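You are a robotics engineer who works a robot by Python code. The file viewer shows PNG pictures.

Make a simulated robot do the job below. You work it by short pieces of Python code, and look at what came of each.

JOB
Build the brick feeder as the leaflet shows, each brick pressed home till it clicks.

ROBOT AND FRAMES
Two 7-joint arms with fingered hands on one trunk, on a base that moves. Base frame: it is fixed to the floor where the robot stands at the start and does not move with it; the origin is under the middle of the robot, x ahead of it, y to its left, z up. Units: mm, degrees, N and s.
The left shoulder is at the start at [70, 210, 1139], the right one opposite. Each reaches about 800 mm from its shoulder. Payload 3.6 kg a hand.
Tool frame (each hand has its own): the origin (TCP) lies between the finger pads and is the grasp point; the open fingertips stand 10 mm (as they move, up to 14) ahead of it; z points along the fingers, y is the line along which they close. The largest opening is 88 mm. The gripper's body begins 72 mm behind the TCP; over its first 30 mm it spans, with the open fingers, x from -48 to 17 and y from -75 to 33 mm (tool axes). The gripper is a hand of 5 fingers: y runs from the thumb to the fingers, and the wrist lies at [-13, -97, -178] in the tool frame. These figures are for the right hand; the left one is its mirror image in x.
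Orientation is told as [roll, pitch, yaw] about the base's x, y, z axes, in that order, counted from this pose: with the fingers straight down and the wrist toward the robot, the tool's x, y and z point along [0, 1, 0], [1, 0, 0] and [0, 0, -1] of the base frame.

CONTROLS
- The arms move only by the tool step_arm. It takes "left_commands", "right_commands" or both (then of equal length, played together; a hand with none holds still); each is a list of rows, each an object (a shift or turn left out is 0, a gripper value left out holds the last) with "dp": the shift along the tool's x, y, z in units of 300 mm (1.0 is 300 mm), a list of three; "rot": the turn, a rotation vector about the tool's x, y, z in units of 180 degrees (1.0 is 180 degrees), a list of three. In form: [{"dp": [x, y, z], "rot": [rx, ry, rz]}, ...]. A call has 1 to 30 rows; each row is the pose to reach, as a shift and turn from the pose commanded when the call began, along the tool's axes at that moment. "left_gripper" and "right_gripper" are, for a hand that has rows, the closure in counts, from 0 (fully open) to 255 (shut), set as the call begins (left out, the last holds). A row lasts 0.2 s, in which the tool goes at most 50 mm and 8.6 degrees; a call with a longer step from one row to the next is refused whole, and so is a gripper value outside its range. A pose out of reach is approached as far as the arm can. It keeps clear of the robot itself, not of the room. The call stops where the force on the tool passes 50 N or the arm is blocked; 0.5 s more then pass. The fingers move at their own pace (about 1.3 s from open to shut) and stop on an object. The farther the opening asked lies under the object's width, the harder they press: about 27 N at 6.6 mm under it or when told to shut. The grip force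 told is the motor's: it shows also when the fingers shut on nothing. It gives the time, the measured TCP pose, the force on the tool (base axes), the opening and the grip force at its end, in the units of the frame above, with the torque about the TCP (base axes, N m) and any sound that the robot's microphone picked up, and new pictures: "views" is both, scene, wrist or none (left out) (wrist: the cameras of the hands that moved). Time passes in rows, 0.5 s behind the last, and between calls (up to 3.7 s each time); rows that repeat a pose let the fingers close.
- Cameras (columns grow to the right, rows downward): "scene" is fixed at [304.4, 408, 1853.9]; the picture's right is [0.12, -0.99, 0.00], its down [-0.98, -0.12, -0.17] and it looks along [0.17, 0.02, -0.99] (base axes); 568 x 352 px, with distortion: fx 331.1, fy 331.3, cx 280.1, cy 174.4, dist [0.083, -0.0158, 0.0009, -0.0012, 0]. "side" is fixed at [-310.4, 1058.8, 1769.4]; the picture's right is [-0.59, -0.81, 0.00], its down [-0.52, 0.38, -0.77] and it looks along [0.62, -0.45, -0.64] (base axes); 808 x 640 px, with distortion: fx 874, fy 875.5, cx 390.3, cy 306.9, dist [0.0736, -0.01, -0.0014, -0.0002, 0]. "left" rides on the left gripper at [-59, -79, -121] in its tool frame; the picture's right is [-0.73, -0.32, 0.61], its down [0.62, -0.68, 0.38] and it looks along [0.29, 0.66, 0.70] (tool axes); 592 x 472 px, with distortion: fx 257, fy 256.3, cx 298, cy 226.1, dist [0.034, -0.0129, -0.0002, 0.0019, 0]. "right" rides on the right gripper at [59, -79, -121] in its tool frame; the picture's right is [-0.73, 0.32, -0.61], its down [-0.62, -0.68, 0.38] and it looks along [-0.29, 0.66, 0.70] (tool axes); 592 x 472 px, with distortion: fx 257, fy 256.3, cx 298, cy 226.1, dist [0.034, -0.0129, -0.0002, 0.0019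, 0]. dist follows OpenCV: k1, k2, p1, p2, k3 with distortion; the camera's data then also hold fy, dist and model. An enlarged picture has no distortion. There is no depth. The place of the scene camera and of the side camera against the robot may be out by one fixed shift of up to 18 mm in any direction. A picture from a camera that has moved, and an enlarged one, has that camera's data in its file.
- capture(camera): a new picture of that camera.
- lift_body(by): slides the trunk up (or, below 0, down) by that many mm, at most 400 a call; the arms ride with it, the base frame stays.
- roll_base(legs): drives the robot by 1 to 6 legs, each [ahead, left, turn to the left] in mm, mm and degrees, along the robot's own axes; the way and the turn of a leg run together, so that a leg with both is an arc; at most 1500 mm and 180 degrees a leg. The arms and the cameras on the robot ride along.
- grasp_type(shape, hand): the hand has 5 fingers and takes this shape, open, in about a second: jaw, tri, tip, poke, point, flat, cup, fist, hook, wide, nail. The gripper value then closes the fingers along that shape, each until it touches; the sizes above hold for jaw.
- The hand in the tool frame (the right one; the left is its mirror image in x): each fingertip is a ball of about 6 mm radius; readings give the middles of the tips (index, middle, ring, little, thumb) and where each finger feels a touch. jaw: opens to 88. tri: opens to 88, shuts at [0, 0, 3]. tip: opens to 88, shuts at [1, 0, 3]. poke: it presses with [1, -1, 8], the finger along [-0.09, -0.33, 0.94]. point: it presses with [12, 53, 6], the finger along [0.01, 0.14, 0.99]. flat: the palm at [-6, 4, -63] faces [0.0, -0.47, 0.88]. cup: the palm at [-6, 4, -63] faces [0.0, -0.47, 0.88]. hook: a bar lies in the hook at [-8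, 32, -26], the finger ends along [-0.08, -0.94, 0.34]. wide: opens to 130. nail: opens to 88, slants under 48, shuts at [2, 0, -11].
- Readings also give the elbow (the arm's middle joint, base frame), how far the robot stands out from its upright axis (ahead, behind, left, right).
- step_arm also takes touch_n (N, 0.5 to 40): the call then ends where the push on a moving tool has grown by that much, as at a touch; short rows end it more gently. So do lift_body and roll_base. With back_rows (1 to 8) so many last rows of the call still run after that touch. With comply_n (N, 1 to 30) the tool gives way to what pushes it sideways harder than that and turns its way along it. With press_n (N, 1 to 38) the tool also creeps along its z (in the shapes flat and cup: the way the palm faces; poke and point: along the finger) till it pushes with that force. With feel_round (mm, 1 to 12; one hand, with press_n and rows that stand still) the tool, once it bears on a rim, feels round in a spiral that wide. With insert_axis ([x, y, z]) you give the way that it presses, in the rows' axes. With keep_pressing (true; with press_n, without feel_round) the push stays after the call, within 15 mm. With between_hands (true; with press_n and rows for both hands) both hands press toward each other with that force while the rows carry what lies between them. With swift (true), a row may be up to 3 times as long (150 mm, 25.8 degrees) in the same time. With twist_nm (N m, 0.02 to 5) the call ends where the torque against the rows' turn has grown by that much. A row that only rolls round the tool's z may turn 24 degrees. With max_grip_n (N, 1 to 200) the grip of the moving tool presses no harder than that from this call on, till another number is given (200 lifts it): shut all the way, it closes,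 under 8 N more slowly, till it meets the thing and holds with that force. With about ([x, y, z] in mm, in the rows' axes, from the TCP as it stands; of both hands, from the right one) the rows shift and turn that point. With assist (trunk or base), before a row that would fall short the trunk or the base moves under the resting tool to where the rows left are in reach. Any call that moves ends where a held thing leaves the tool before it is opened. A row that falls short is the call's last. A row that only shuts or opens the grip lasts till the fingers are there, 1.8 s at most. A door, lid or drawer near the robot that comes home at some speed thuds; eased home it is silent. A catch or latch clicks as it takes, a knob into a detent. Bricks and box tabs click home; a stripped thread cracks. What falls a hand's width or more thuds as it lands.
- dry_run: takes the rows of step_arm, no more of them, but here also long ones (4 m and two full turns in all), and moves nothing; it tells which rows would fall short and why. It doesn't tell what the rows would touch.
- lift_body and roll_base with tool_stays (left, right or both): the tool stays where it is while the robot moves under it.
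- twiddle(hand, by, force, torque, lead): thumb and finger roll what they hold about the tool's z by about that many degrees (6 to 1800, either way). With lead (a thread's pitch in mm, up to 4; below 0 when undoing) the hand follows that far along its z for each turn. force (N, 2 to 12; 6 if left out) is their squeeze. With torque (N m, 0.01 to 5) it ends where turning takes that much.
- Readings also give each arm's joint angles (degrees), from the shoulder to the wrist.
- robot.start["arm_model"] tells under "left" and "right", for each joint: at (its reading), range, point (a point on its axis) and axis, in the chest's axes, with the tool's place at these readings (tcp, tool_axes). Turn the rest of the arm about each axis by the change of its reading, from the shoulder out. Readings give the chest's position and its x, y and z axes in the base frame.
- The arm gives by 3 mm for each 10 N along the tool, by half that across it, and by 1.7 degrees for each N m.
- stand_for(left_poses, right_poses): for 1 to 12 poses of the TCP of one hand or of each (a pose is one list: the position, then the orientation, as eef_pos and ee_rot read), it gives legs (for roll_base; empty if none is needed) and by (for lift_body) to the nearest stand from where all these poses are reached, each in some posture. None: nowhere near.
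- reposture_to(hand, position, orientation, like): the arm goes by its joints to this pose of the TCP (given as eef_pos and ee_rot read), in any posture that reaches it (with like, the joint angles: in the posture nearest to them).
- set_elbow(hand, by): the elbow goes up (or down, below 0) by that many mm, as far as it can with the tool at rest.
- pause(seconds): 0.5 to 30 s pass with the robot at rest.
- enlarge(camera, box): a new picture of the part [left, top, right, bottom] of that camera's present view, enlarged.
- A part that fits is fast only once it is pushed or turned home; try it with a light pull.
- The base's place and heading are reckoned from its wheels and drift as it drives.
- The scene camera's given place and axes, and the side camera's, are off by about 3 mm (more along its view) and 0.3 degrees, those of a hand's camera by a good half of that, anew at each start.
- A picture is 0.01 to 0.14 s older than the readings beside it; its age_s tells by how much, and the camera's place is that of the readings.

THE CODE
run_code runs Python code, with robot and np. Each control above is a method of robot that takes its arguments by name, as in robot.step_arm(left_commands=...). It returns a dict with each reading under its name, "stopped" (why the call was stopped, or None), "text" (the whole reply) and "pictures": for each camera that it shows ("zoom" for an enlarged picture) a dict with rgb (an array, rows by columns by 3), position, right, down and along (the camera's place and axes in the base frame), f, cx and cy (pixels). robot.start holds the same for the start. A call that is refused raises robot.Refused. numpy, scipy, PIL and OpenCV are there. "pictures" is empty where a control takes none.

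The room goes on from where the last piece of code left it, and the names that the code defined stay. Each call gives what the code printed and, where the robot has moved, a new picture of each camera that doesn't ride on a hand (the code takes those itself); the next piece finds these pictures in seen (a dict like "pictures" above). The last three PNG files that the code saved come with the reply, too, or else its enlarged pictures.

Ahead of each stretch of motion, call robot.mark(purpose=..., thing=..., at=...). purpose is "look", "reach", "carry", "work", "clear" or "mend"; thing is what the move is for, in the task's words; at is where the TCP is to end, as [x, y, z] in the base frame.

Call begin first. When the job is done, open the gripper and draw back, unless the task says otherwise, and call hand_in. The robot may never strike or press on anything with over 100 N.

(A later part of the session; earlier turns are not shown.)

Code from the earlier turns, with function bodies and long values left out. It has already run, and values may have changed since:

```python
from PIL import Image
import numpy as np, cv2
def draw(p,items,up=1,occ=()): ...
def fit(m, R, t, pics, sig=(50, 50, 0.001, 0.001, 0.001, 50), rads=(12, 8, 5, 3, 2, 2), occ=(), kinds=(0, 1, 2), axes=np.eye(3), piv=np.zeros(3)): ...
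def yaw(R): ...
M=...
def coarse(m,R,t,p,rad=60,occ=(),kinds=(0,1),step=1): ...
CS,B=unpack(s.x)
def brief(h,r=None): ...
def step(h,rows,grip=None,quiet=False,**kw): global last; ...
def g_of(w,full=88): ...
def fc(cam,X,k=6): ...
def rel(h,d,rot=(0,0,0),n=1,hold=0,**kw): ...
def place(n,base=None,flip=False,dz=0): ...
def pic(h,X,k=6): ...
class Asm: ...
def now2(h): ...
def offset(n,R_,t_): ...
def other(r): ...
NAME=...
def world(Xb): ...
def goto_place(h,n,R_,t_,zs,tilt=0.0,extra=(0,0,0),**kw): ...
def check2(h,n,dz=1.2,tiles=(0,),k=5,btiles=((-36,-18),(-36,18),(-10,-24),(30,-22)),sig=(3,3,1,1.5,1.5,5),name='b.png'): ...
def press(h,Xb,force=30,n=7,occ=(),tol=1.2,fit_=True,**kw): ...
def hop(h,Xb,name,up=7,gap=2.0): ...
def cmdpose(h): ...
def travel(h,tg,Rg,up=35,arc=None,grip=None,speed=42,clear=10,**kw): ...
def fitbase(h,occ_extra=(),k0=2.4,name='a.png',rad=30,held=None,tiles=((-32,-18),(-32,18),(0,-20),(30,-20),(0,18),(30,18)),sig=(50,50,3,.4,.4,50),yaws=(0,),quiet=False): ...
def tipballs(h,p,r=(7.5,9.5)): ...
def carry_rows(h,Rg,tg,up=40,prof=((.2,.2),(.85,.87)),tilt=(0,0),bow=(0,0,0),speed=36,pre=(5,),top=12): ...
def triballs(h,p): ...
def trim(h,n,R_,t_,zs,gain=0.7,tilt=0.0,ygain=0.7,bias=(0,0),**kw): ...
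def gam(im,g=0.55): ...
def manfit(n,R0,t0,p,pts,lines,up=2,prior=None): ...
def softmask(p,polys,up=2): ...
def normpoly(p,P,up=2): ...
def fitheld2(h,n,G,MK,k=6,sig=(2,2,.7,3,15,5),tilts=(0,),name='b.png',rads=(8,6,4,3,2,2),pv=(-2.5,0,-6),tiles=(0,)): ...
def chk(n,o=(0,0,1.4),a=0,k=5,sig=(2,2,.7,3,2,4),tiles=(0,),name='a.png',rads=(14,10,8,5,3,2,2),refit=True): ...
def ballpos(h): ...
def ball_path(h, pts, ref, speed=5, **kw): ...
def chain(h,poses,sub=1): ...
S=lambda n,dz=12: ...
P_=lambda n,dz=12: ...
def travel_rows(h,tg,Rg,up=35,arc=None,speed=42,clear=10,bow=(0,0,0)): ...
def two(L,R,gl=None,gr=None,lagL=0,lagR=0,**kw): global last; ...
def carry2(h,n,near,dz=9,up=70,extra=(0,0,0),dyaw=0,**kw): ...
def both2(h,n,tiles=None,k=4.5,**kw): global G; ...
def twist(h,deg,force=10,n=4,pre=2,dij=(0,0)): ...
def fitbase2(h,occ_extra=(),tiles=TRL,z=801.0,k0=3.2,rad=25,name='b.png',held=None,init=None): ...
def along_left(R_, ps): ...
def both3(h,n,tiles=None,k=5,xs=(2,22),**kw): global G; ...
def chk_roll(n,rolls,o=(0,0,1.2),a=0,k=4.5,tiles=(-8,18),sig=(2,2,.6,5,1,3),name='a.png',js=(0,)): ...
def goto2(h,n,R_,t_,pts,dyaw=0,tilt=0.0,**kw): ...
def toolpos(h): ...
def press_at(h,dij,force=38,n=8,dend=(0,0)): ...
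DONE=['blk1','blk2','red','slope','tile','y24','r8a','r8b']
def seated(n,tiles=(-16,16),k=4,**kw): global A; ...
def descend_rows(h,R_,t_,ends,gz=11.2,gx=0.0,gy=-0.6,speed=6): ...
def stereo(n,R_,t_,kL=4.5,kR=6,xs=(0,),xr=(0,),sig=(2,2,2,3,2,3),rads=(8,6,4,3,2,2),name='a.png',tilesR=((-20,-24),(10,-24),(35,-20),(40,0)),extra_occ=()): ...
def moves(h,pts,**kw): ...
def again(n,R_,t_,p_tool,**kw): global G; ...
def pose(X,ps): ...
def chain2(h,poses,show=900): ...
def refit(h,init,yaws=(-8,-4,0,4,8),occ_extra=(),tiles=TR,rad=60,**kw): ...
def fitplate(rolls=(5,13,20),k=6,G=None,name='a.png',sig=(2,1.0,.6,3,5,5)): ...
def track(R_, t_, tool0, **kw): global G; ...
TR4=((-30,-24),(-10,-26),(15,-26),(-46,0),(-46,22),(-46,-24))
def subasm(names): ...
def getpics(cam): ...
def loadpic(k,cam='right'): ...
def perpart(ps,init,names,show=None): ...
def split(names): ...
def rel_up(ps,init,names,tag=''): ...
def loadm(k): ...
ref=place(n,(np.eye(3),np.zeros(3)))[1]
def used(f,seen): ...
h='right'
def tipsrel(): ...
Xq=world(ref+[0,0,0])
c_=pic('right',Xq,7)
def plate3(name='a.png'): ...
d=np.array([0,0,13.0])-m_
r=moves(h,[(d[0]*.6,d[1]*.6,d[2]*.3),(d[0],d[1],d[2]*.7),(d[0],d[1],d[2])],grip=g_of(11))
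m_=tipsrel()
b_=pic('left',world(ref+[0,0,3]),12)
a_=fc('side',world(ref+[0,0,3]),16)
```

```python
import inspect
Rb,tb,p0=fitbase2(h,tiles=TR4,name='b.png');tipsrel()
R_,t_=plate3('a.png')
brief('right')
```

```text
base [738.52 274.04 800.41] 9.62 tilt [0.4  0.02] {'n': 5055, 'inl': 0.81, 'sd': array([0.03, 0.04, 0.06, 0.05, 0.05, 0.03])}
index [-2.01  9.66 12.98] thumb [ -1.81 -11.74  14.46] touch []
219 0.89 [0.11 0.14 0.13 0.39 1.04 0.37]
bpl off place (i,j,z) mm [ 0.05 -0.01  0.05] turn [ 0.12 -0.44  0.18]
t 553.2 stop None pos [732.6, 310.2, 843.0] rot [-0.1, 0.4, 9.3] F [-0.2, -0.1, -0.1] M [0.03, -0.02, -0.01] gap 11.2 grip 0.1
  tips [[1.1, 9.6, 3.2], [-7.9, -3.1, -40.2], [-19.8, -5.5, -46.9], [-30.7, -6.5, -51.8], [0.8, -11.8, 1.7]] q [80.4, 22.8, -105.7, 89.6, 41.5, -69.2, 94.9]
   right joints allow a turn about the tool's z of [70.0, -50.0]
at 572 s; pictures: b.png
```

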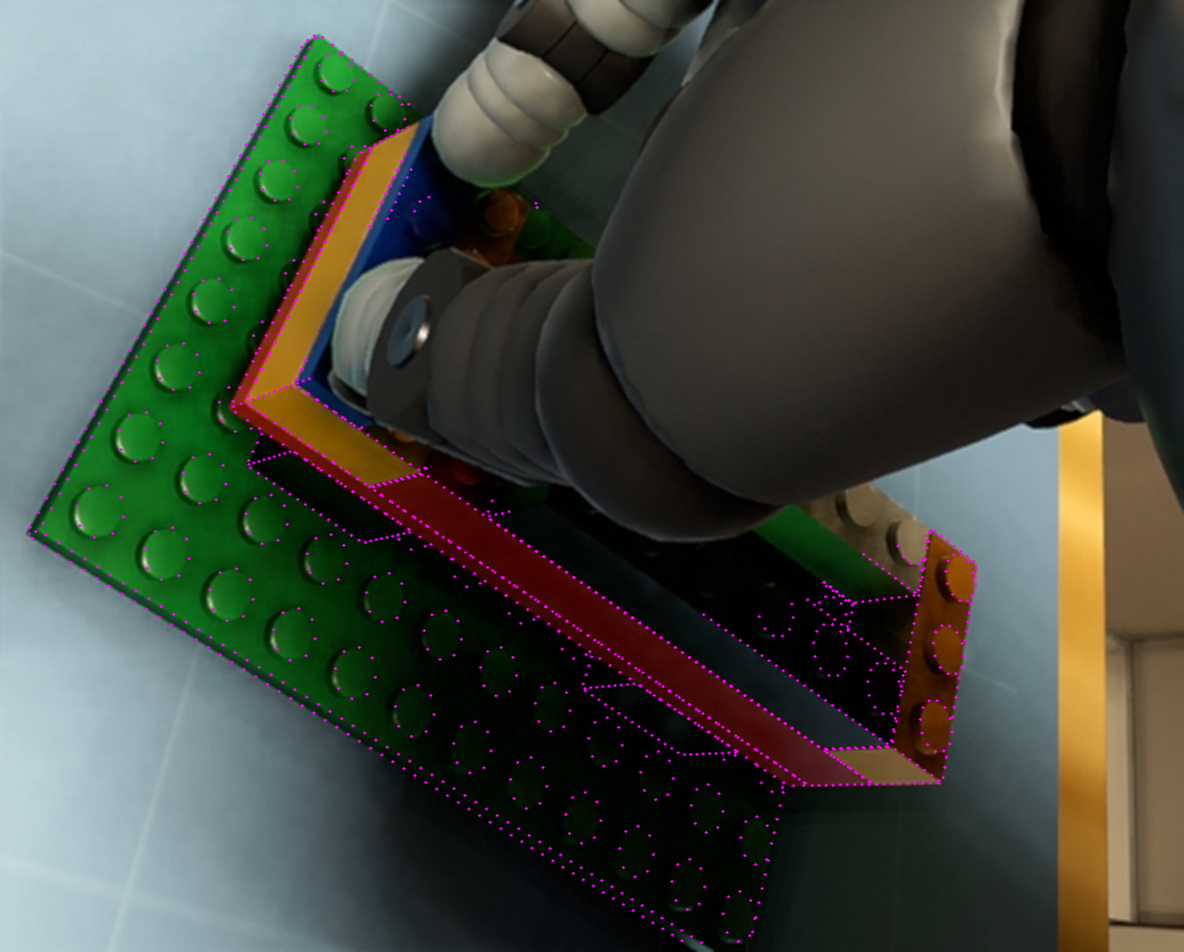

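```python
Rn,tn=now2(h);Rb=B['base'][0]
robot.mark(purpose='mend',thing='blue 1x4 plate',at=(tn+Rb@np.array([1.9,1.0,-3.0])).round(1).tolist())
r=moves(h,[(1.0,0.5,0),(1.9,1.0,-0.3)]);other(r)
fitbase2(h,tiles=TR4,name='b.png');tipsrel()
```

```text
t 574.9 stop None pos [733.2, 309.7, 842.8] rot [-0.1, 0.4, 9.3] F [0.0, -0.4, 1.1] M [-0.04, 0.01, 0.04] gap 9.9 grip 0.0
  tips [[0.7, 10.9, 4.1], [-6.8, -3.1, -38.7], [-19.8, -5.5, -46.9], [-30.7, -6.5, -51.8], [-0.3, -12.5, 2.9]] q [80.4, 22.9, -105.7, 89.6, 41.6, -69.2, 94.8]
   right joints allow a turn about the tool's z of [70.0, -50.0]
[]
base [737.93 275.14 801.88] 9.59 tilt [0.39 0.01] {'n': 5122, 'inl': 0.8, 'sd': array([0.03, 0.04, 0.06, 0.05, 0.04, 0.03])}
index [-0.68 11.59 12.34] thumb [  0.21 -11.82  13.5 ] touch []
at 579 s; pictures: scene, side, b.png
```

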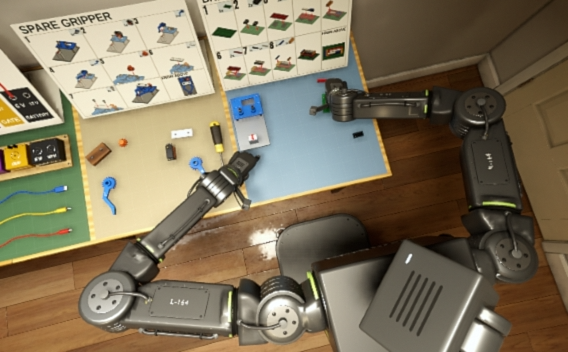

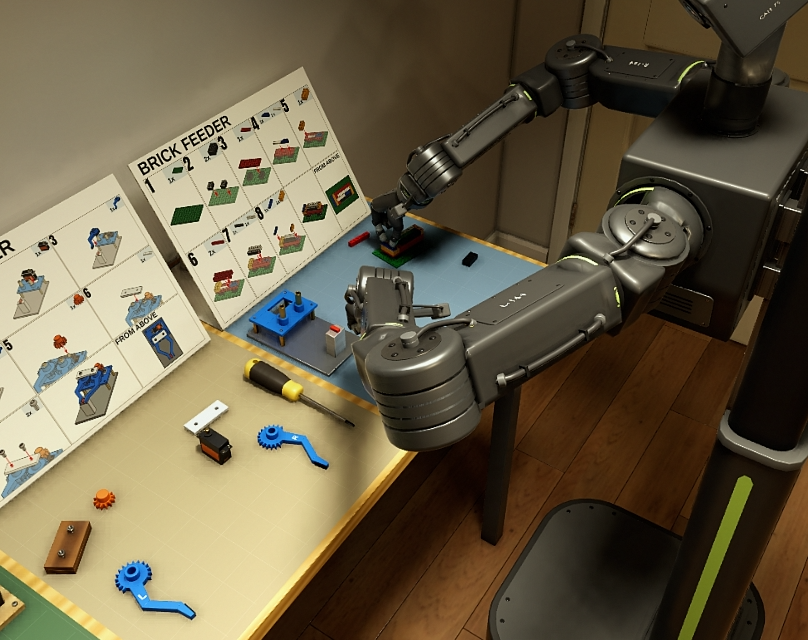

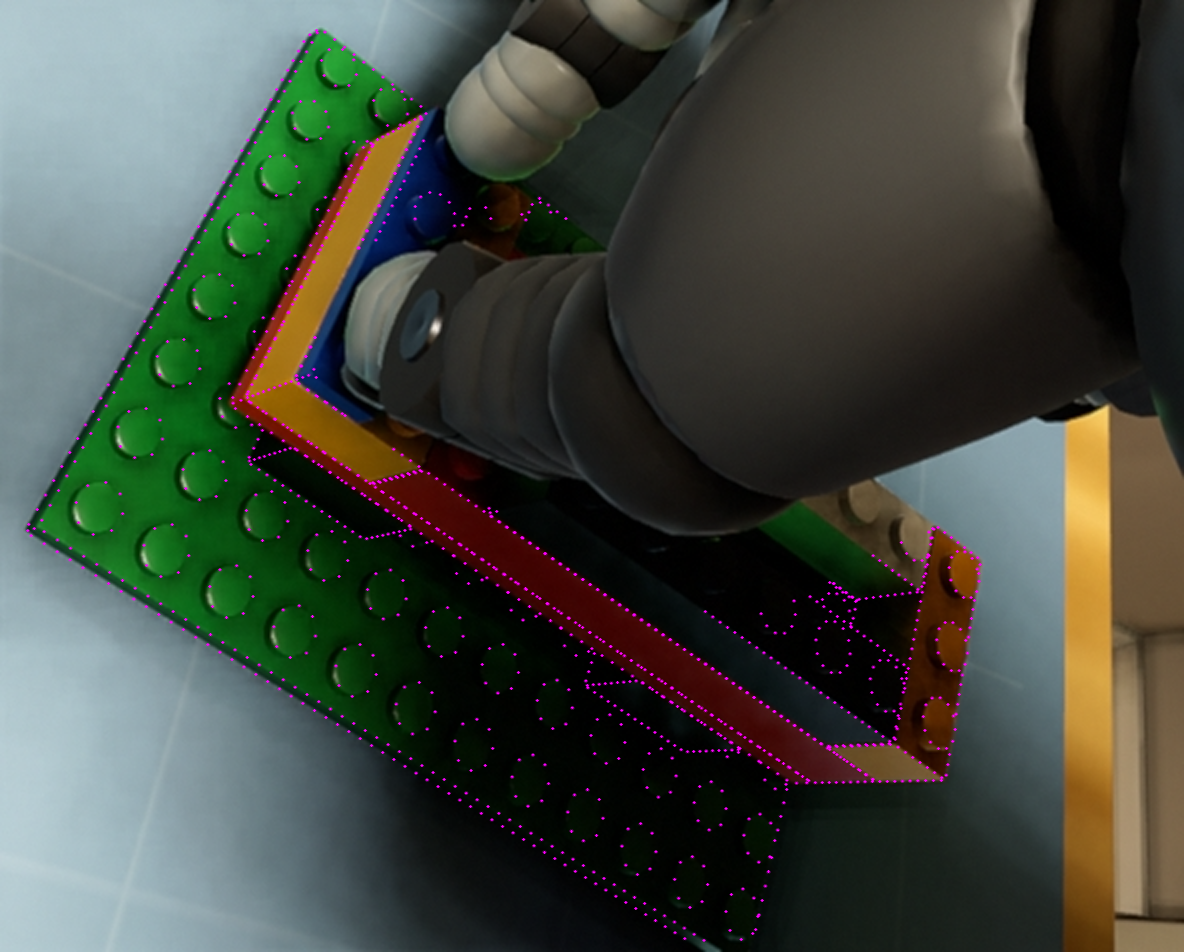

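```python
Rn,tn=now2(h)
robot.mark(purpose='work',thing='blue 1x4 plate',at=(tn+[0,0,-2.5]).round(1).tolist())
r=rel(h,[0,0,0],n=3,press_n=5);other(r)
```

```text
t 582.3 stop None pos [733.6, 309.9, 841.2] rot [0.0, 0.3, 9.3] F [-0.6, 1.5, 6.3] M [0.0, -0.02, 0.03] gap 11.4 grip 0.1
  tips [[1.6, 11.7, 3.0], [-6.8, -3.1, -38.7], [-19.8, -5.5, -46.9], [-30.7, -6.5, -51.8], [-0.2, -12.7, 3.1]] q [80.0, 22.9, -105.7, 89.1, 41.2, -68.8, 94.8]
   left_mean force [-0.41, -0.01, 0.06]
   right_mean force [-0.26, 0.16, 3.19]
   right_touch [[0.8, 13.0, 9.7], None, None, None, [-0.7, -14.8, 10.0]]
   right joints allow a turn about the tool's z of [70.0, -50.0]
[]
at 582 s; pictures: scene, side
```

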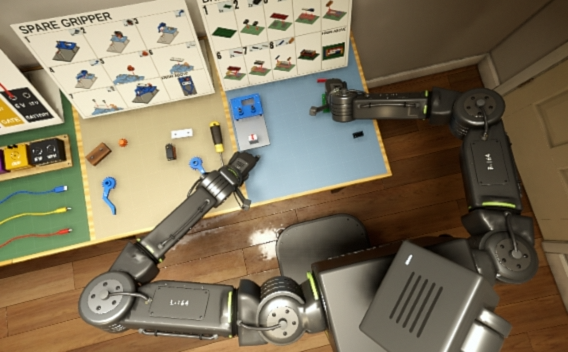

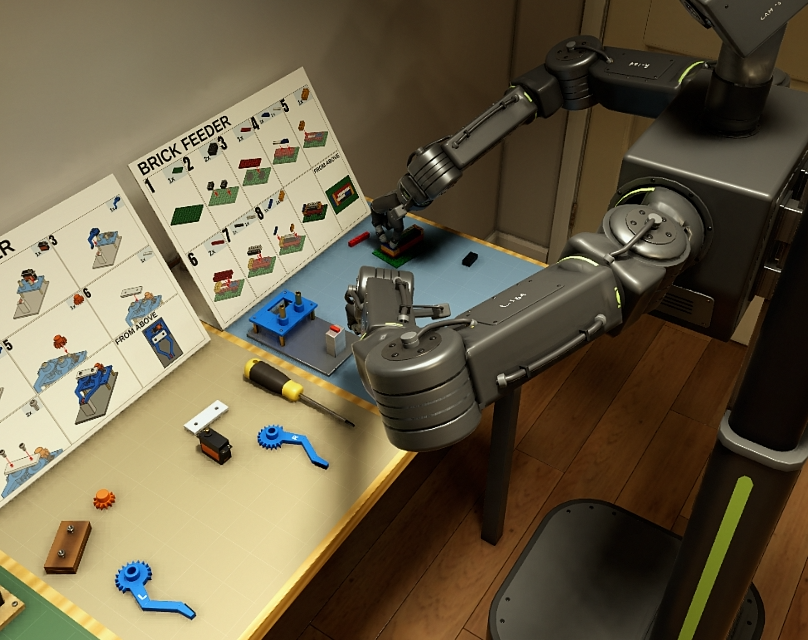

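```python
def heard(r): return [l for l in r['text'].split('\n') if 'heard' in l]
for F_ in (10,15):
    r=rel(h,[0,0,0],n=4,press_n=F_);other(r)
    if heard(r): break
tipsrel()
```

```text
t 585.8 stop None pos [732.5, 310.2, 838.3] rot [0.1, 0.3, 9.3] F [-1.5, -0.1, 8.2] M [-0.01, 0.1, -0.01] gap 11.1 grip 0.0
  tips [[0.6, 15.6, 4.1], [-6.9, -3.6, -40.0], [-19.8, -5.5, -46.9], [-30.7, -6.5, -51.8], [-0.2, -11.6, 2.3]] q [79.8, 22.8, -105.7, 88.9, 41.0, -68.7, 94.8]
   left_mean force [0.06, -0.18, 0.2]
   right_mean force [0.0, -0.09, 8.77]
   right_touch [None, None, None, None, [1.2, -13.7, 8.9]]
   right joints allow a turn about the tool's z of [70.0, -50.0]
   heard click, pop
['heard: click, pop']
index [-0.5  16.93  8.34] thumb [  0.19 -10.28  10.04] touch [array([ -1.22, -12.35,   3.44])]
at 586 s; pictures: scene, side
```

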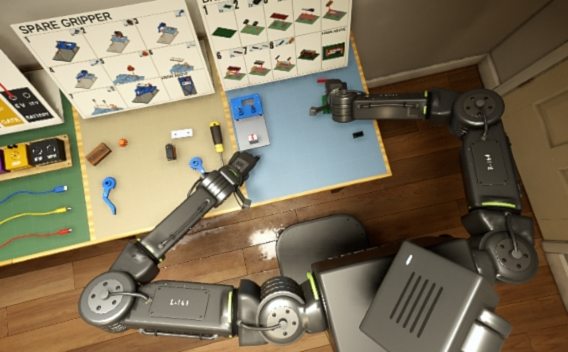

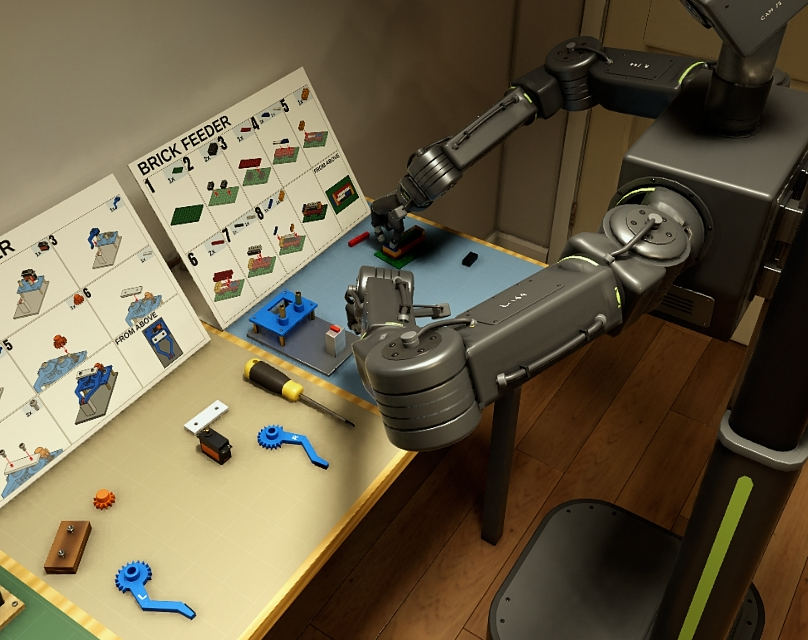

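```python
for d in DONE:
    R_,t_=place(d);Rb,tb=B['base'];print(d,(Rb.T@(t_-tb)).round(1),round(yaw(Rb.T@R_),1), [ (k,v) for k,v in vars(M[d]).items() if isinstance(v,(int,float,tuple,str))] if hasattr(M[d],'__dict__') else '')
Rb,tb,p0=fitbase2(h,tiles=TR4,name=None);tipsrel()
R_,t_=plate3('a1.png')
p=pic('right',world(ref),6);Image.fromarray(gam(cv2.resize(p['rgb'],None,fx=2,fy=2,interpolation=cv2.INTER_CUBIC),.6)).save('b1.png')
```

```text
blk1 [-24.   -4.    3.2] 90.0 [('nx', 3), ('ny', 2), ('h', 9.6), ('kind', 'brick')]
blk2 [24.  -4.   3.2] 90.0 [('nx', 3), ('ny', 2), ('h', 9.6), ('kind', 'brick')]
red [-0.   0.  12.8] 0.0 [('nx', 10), ('ny', 4), ('h', 3.2), ('kind', 'brick')]
slope [24. -4. 16.] 0.0 [('nx', 4), ('ny', 1), ('h', 9.6), ('kind', 'slope')]
tile [-8. -4. 16.] 0.0 [('nx', 4), ('ny', 1), ('h', 3.2), ('kind', 'tile')]
y24 [-32.   0.  16.] 90.0 [('nx', 4), ('ny', 2), ('h', 9.6), ('kind', 'brick')]
r8a [  8. -12.  16.] 0.0 [('nx', 8), ('ny', 1), ('h', 9.6), ('kind', 'brick')]
r8b [ 8.  4. 16.] 0.0 [('nx', 8), ('ny', 1), ('h', 9.6), ('kind', 'brick')]
w6 [ 8.   4.  25.6] 0.0 [('nx', 6), ('ny', 1), ('h', 9.6), ('kind', 'brick')]
b6 [  8.  -12.   25.6] 0.0 [('nx', 6), ('ny', 1), ('h', 9.6), ('kind', 'brick')]
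y3 [36.  -4.  25.6] 90.0 [('nx', 3), ('ny', 1), ('h', 9.6), ('kind', 'brick')]
bpl [-36.   -0.   25.6] 90.0 [('nx', 4), ('ny', 1), ('h', 3.2), ('kind', 'brick')]
base [734.69 274.64 802.13] 10.67 tilt [0.31 0.08] {'n': 5399, 'inl': 0.8, 'sd': array([0.03, 0.04, 0.06, 0.04, 0.04, 0.02])}
index [ 1.1  20.84  7.77] thumb [ 1.22 -6.37  9.58] touch [array([-0.23, -8.44,  2.98])]
218 0.76 [0.09 0.11 0.12 0.39 1.09 0.27]
bpl off place (i,j,z) mm [ 0.01 -0.1   0.22] turn [ 0.37 -1.17  0.28]
at 602 s; pictures: b1.png
```

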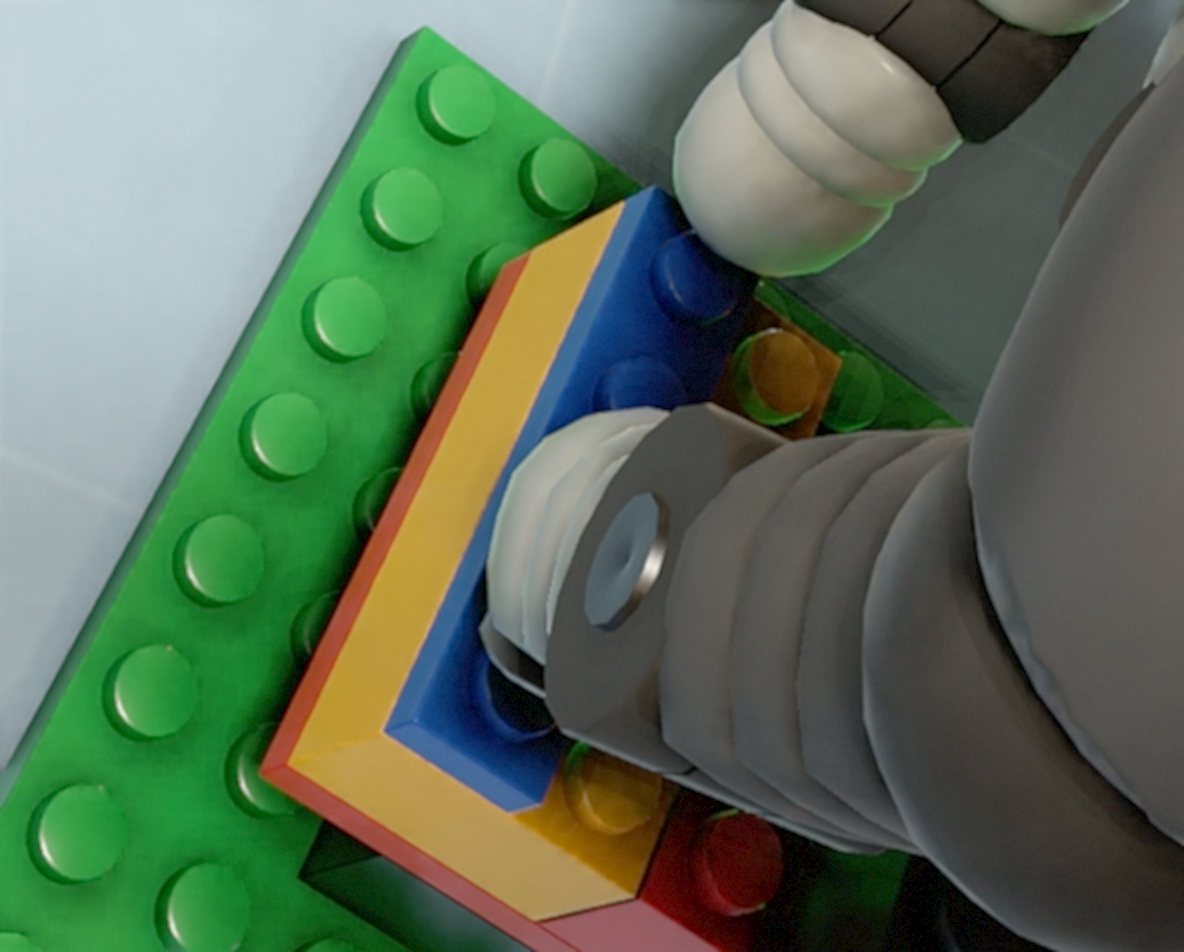

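```python
last=r=robot.pause(seconds=0.5);brief(h);other(r);tipsrel()
```

```text
t 604.8 stop None pos [732.8, 310.0, 838.5] rot [0.1, 0.5, 9.3] F [0.1, 0.6, 7.6] M [-0.03, 0.07, 0.03] gap 11.0 grip 0.1
  tips [[0.0, 12.6, 3.9], [-6.9, -3.6, -40.0], [-19.8, -5.5, -46.9], [-30.7, -6.5, -51.8], [-0.2, -11.6, 2.3]] q [79.8, 22.8, -105.6, 88.9, 41.2, -68.7, 94.7]
   left_mean force [0.17, 0.11, 0.23]
   right_mean force [-0.49, 0.67, 8.52]
   right_touch [None, None, None, None, [1.5, -14.3, 9.3]]
[]
index [ 1.8  17.69  7.98] thumb [ 1.41 -6.5   9.58] touch [array([-0.36, -9.16,  2.59])]
at 605 s; pictures: scene, side
```

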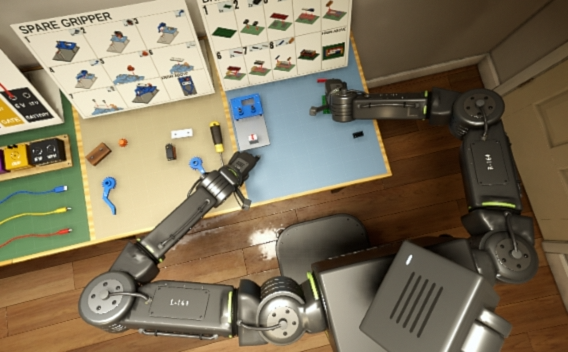

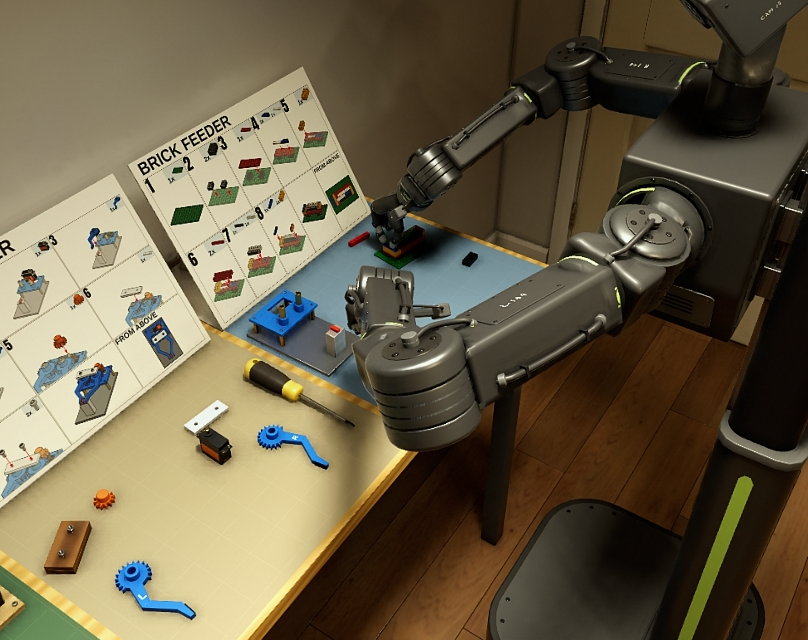

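```python
r=rel(h,[0,0,0],n=4,press_n=12);other(r);tipsrel()
```

```text
t 607.9 stop None pos [732.5, 310.5, 838.4] rot [0.1, 0.5, 9.3] F [-0.8, -0.5, 11.1] M [-0.07, 0.2, -0.01] gap 10.9 grip 0.1
  tips [[0.0, 12.6, 3.9], [-6.9, -3.6, -40.0], [-19.8, -5.5, -46.9], [-30.7, -6.5, -51.8], [-0.2, -11.6, 2.3]] q [79.7, 22.7, -105.6, 88.6, 41.2, -68.6, 94.6]
   left_mean force [-0.1, -0.14, 0.12]
   right_mean force [-0.11, -0.43, 10.02]
   right_touch [None, None, None, None, [2.3, -13.3, 8.8]]
   right joints allow a turn about the tool's z of [70.0, -50.0]
[]
index [ 1.17 17.47  8.02] thumb [ 0.78 -6.73  9.63] touch [array([-1.77, -8.37,  3.14])]
at 608 s; pictures: scene, side
```

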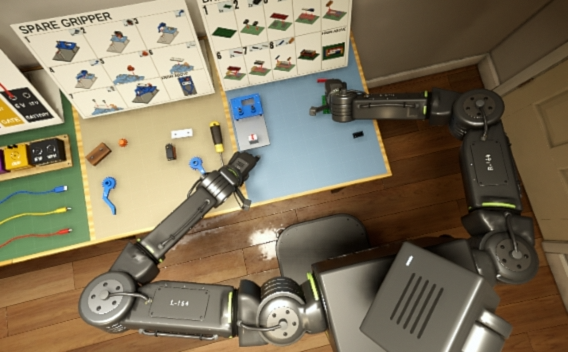

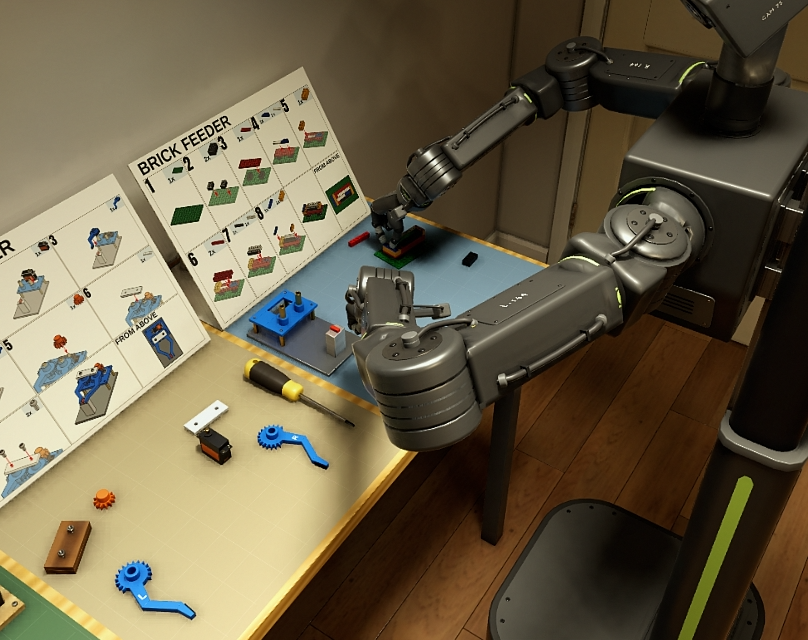

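```python
for F_ in (16,21):
    r=rel(h,[0,0,0],n=4,press_n=F_);other(r);tipsrel()
    if heard(r) or r['stopped']: break
```

```text
t 611.5 stop None pos [732.5, 310.1, 838.6] rot [0.2, 0.5, 9.3] F [-1.2, -2.3, 18.3] M [0.0, 0.25, 0.02] gap 11.2 grip 0.0
  tips [[1.5, 11.7, 2.7], [-6.9, -3.6, -40.0], [-19.8, -5.5, -46.9], [-30.7, -6.5, -51.8], [0.2, -12.9, 2.7]] q [79.6, 22.7, -105.5, 88.4, 41.3, -68.4, 94.3]
   left_mean force [0.15, -0.42, -0.04]
   right_mean force [-0.5, -1.54, 14.82]
   right_touch [None, None, None, None, [2.0, -14.2, 9.5]]
   right joints allow a turn about the tool's z of [70.0, -50.0]
[]
index [ 0.25 15.61  9.28] thumb [ 1.   -9.01  9.38] touch [array([ -0.85, -10.3 ,   2.59])]
t 613.0 stop None pos [733.2, 309.9, 837.8] rot [0.2, 0.6, 9.3] F [-0.8, -2.1, 19.4] M [-0.04, 0.29, 0.01] gap 12.0 grip 0.0
  tips [[0.7, 12.3, 3.7], [-6.9, -3.6, -40.0], [-19.8, -5.5, -46.9], [-30.7, -6.5, -51.8], [-1.0, -12.1, 2.7]] q [79.5, 22.5, -105.4, 88.1, 41.4, -68.3, 94.3]
   left_mean force [0.06, 0.01, 0.0]
   right_mean force [-1.34, -2.21, 19.99]
   right_touch [[0.3, 8.1, 8.0], None, None, None, [2.2, -14.7, 8.7]]
   right joints allow a turn about the tool's z of [70.0, -50.0]
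[]
index [-0.31 17.91  7.47] thumb [ 0.86 -6.52  8.54] touch [array([-0.02, 13.69,  3.18]), array([-2.41, -9.06,  2.56])]
at 613 s; pictures: scene, side
```

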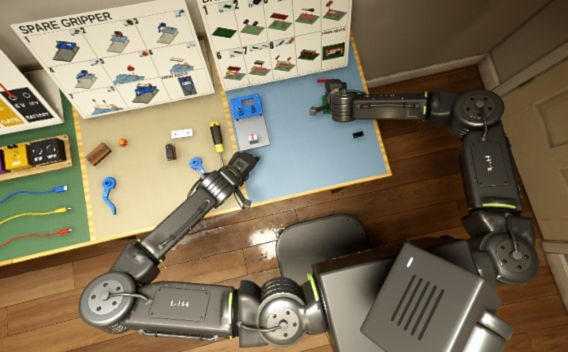

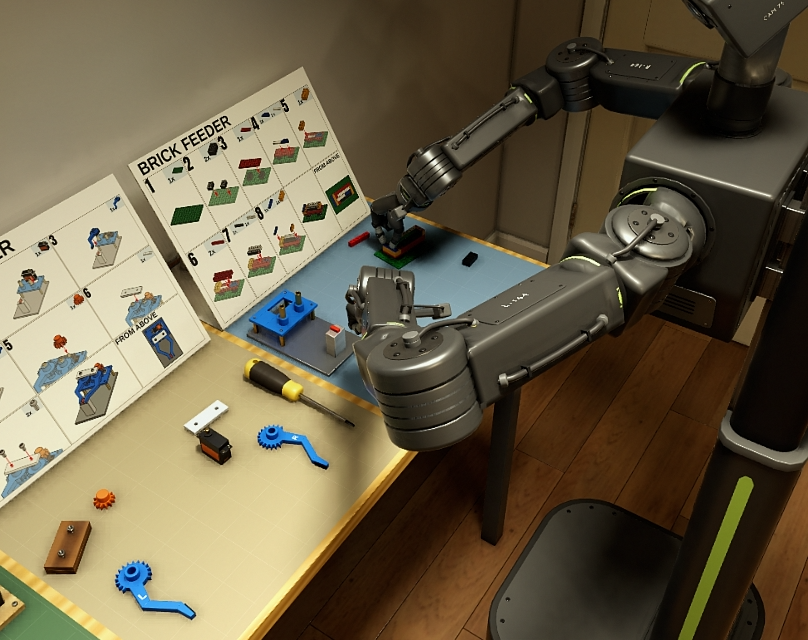

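```python
Rn,tn=now2(h)
robot.mark(purpose='clear',thing='blue 1x4 plate',at=(tn+[0,0,5.5]).round(1).tolist())
zs=list(np.arange(1,21)*0.4)+[8.6,9.4,10.4,11.4,12.0]
r=moves(h,[(0,0,z) for z in zs]);other(r)
fitbase2(h,tiles=TR4,name=None);tipsrel()
R_,t_=plate3('a2.png')
p=pic('right',world(ref),6);Image.fromarray(gam(cv2.resize(p['rgb'],None,fx=2,fy=2,interpolation=cv2.INTER_CUBIC),.6)).save('b2.png')
```

```text
t 620.7 stop None pos [733.1, 307.7, 841.5] rot [0.0, 0.5, 9.3] F [0.0, -0.3, 0.0] M [0.0, -0.03, -0.01] gap 12.0 grip 0.1
  tips [[1.4, 11.9, 3.0], [-6.9, -3.6, -40.0], [-19.8, -5.5, -46.9], [-30.7, -6.5, -51.8], [0.4, -12.5, 3.2]] q [79.8, 23.1, -105.1, 89.6, 41.1, -69.4, 94.5]
   right joints allow a turn about the tool's z of [70.0, -50.0]
   heard click, pop
['heard: click, pop']
base [731.93 273.84 801.22] 11.22 tilt [0.45 0.19] {'n': 5523, 'inl': 0.79, 'sd': array([0.03, 0.03, 0.06, 0.04, 0.04, 0.02])}
index [-0.15 18.79 12.38] thumb [ 0.06 -5.63 12.14] touch []
296 0.81 [0.09 0.09 0.1  0.25 0.9  0.23]
bpl off place (i,j,z) mm [-0.03 -0.09  0.04] turn [-0.31  1.07  0.13]
at 636 s; pictures: scene, side, b2.png
```

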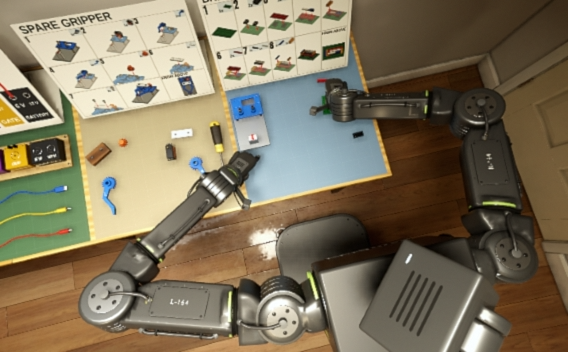

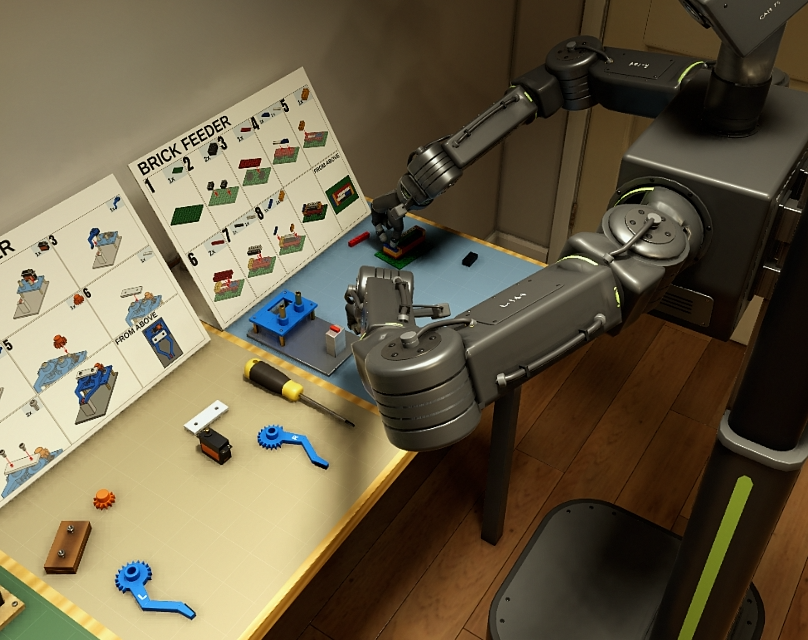

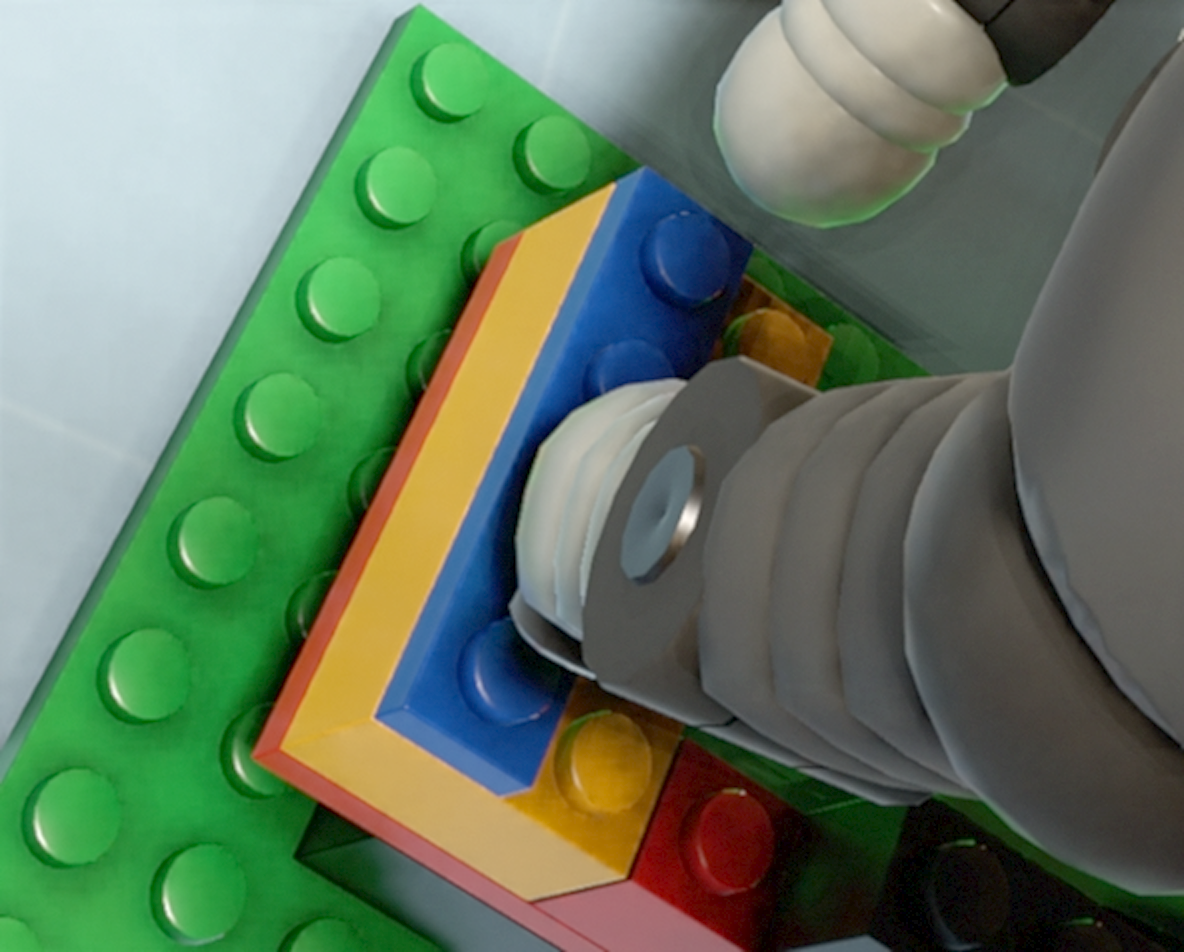

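```python
Rn,tn=now2(h);Rb=B['base'][0]
robot.mark(purpose='mend',thing='blue 1x4 plate',at=(tn+Rb@np.array([0,6.2,0])).round(1).tolist())
r=moves(h,[(0,1.5,0.6),(0,4.5,0.7),(0,6.2,0.3)]);other(r)
fitbase2(h,tiles=TR4,name=None);tipsrel()
p=pic('right',world(ref),6);Image.fromarray(gam(cv2.resize(p['rgb'],None,fx=2,fy=2,interpolation=cv2.INTER_CUBIC),.6)).save('b3.png')
```

```text
t 638.4 stop None pos [737.9, 310.6, 842.2] rot [0.0, 0.5, 9.3] F [-0.1, -0.1, -0.1] M [0.01, 0.0, 0.01] gap 11.6 grip 0.1
  tips [[1.4, 11.9, 3.0], [-6.9, -3.6, -40.0], [-19.8, -5.5, -46.9], [-30.7, -6.5, -51.8], [0.4, -12.5, 3.2]] q [79.8, 22.7, -104.8, 88.3, 41.5, -68.9, 93.6]
   right joints allow a turn about the tool's z of [70.0, -50.0]
[]
base [732.96 273.02 800.45] 11.19 tilt [0.37 0.27] {'n': 5887, 'inl': 0.77, 'sd': array([0.02, 0.03, 0.06, 0.04, 0.04, 0.02])}
index [-0.77 24.09 13.21] thumb [-0.55 -0.32 12.98] touch []
at 643 s; pictures: scene, side, b3.png
```

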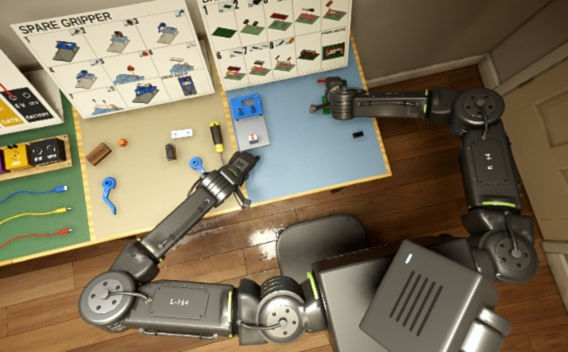

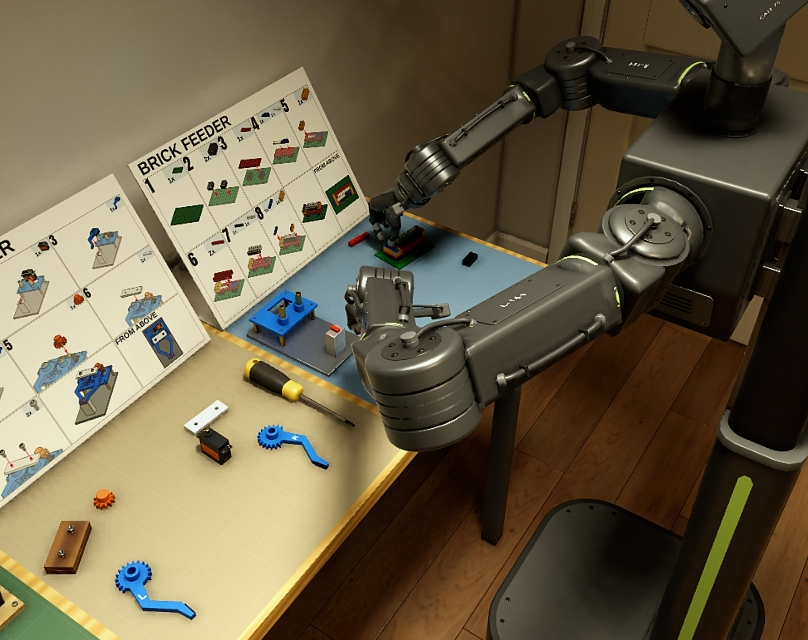

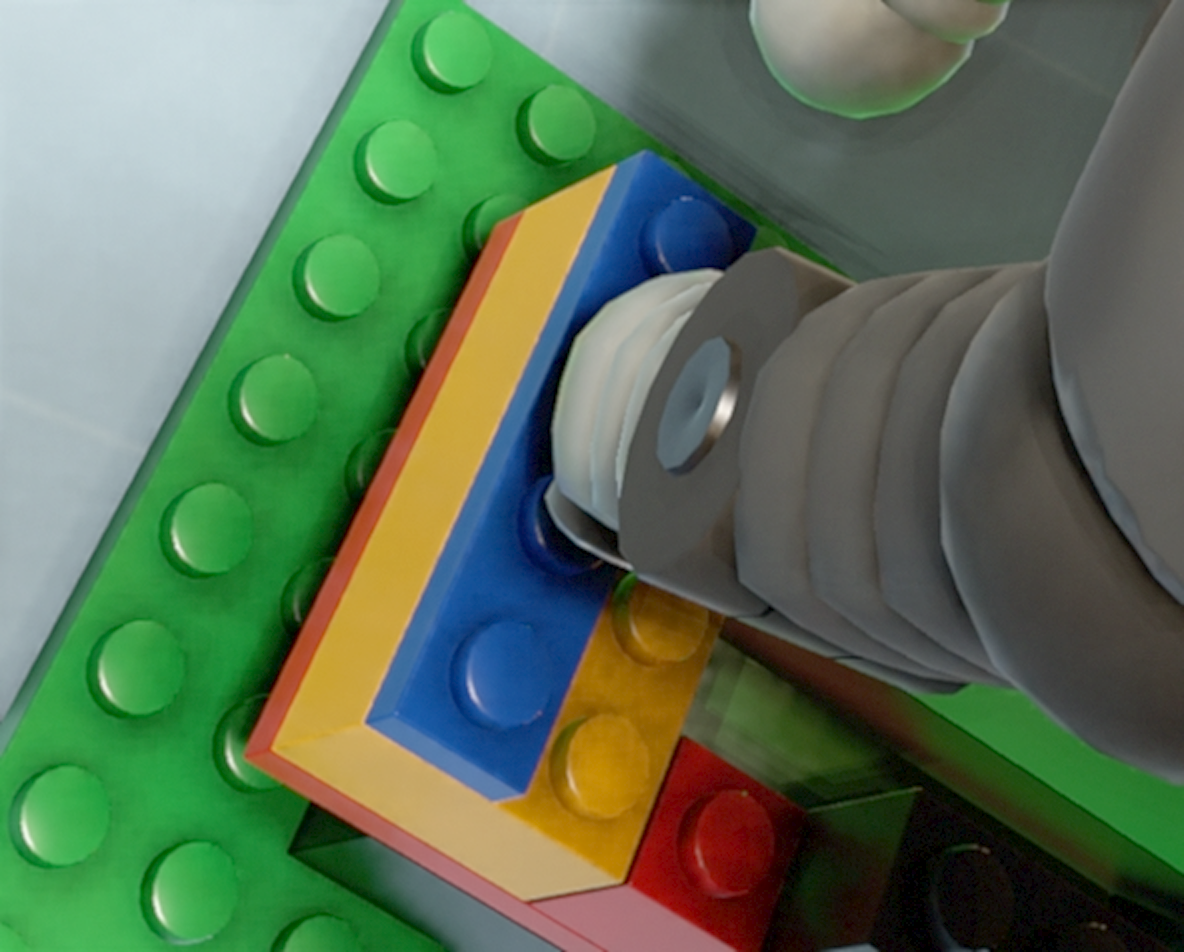

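```python
Rn,tn=now2(h)
robot.mark(purpose='work',thing='blue 1x4 plate',at=(tn+[0,0,-3.5]).round(1).tolist())
LOG=[];depth=0
def nudge(dz,n_=1):
    global depth
    r=step(h,[dict(dp=(Rn.T@np.array([0,0,dz*(k+1)/n_])/300).tolist()) for k in range(n_)],quiet=True);depth+=dz
    F=np.array(r[h+'_wrist_force']);LOG.append((r['time'],depth,F,heard(r)))
    print(r['time'],round(depth,1),F,r[h+'_eef_pos'],r.get(h+'_touch'),heard(r),r['stopped']);return r,F
r,F=nudge(-2.2,2)
for k in range(12):
    if heard(r) or F[2]>13: break
    r,F=nudge(-0.7)
print('--- ease off')
if any('click' in s for s in heard(r)):
    for k in range(12):
        if depth>-1.8 and F[2]<0.6: break
        r,F=nudge(0.7)
```

```text
646.5 -2.2 [-1.1  0.1  1.7] [739.5, 310.6, 839.6] [None, None, None, None, [0.9, -14.1, 9.8]] [] None
647.1 -2.9 [ 0.4 -0.7  1.5] [738.9, 309.6, 839.3] None [] None
647.8 -3.6 [-0.3 -0.1  2.4] [737.7, 309.7, 839.1] [None, None, None, None, [0.2, -12.2, 8.7]] [] None
648.4 -4.3 [-0.2 -1.   2.9] [738.2, 310.0, 838.9] [None, None, None, None, [1.1, -13.1, 8.8]] [] None
648.8 -5.0 [-1.2 -1.1  5. ] [738.2, 310.1, 838.6] [None, None, None, None, [0.6, -14.7, 8.5]] [] None
649.3 -5.7 [-0.1 -0.7  5.6] [738.6, 310.0, 838.6] [None, None, None, None, [1.6, -13.8, 10.4]] [] None
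649.6 -6.4 [-0.5 -0.1  7.2] [738.6, 310.0, 838.6] [None, None, None, None, [1.2, -13.2, 9.9]] [] None
650.1 -7.1 [-0.8 -0.1 10.1] [738.8, 309.9, 838.7] [None, None, None, None, [1.7, -13.4, 8.8]] [] None
650.6 -7.8 [-1.2 -1.2 12.4] [739.1, 310.1, 838.9] [None, None, None, None, [2.5, -14.4, 10.4]] [] None
651.0 -8.5 [-0.6 -1.  14.2] [739.2, 310.3, 839.0] [None, None, None, None, [1.7, -15.2, 9.8]] [] None
--- ease off
at 651 s; pictures: scene, side
```

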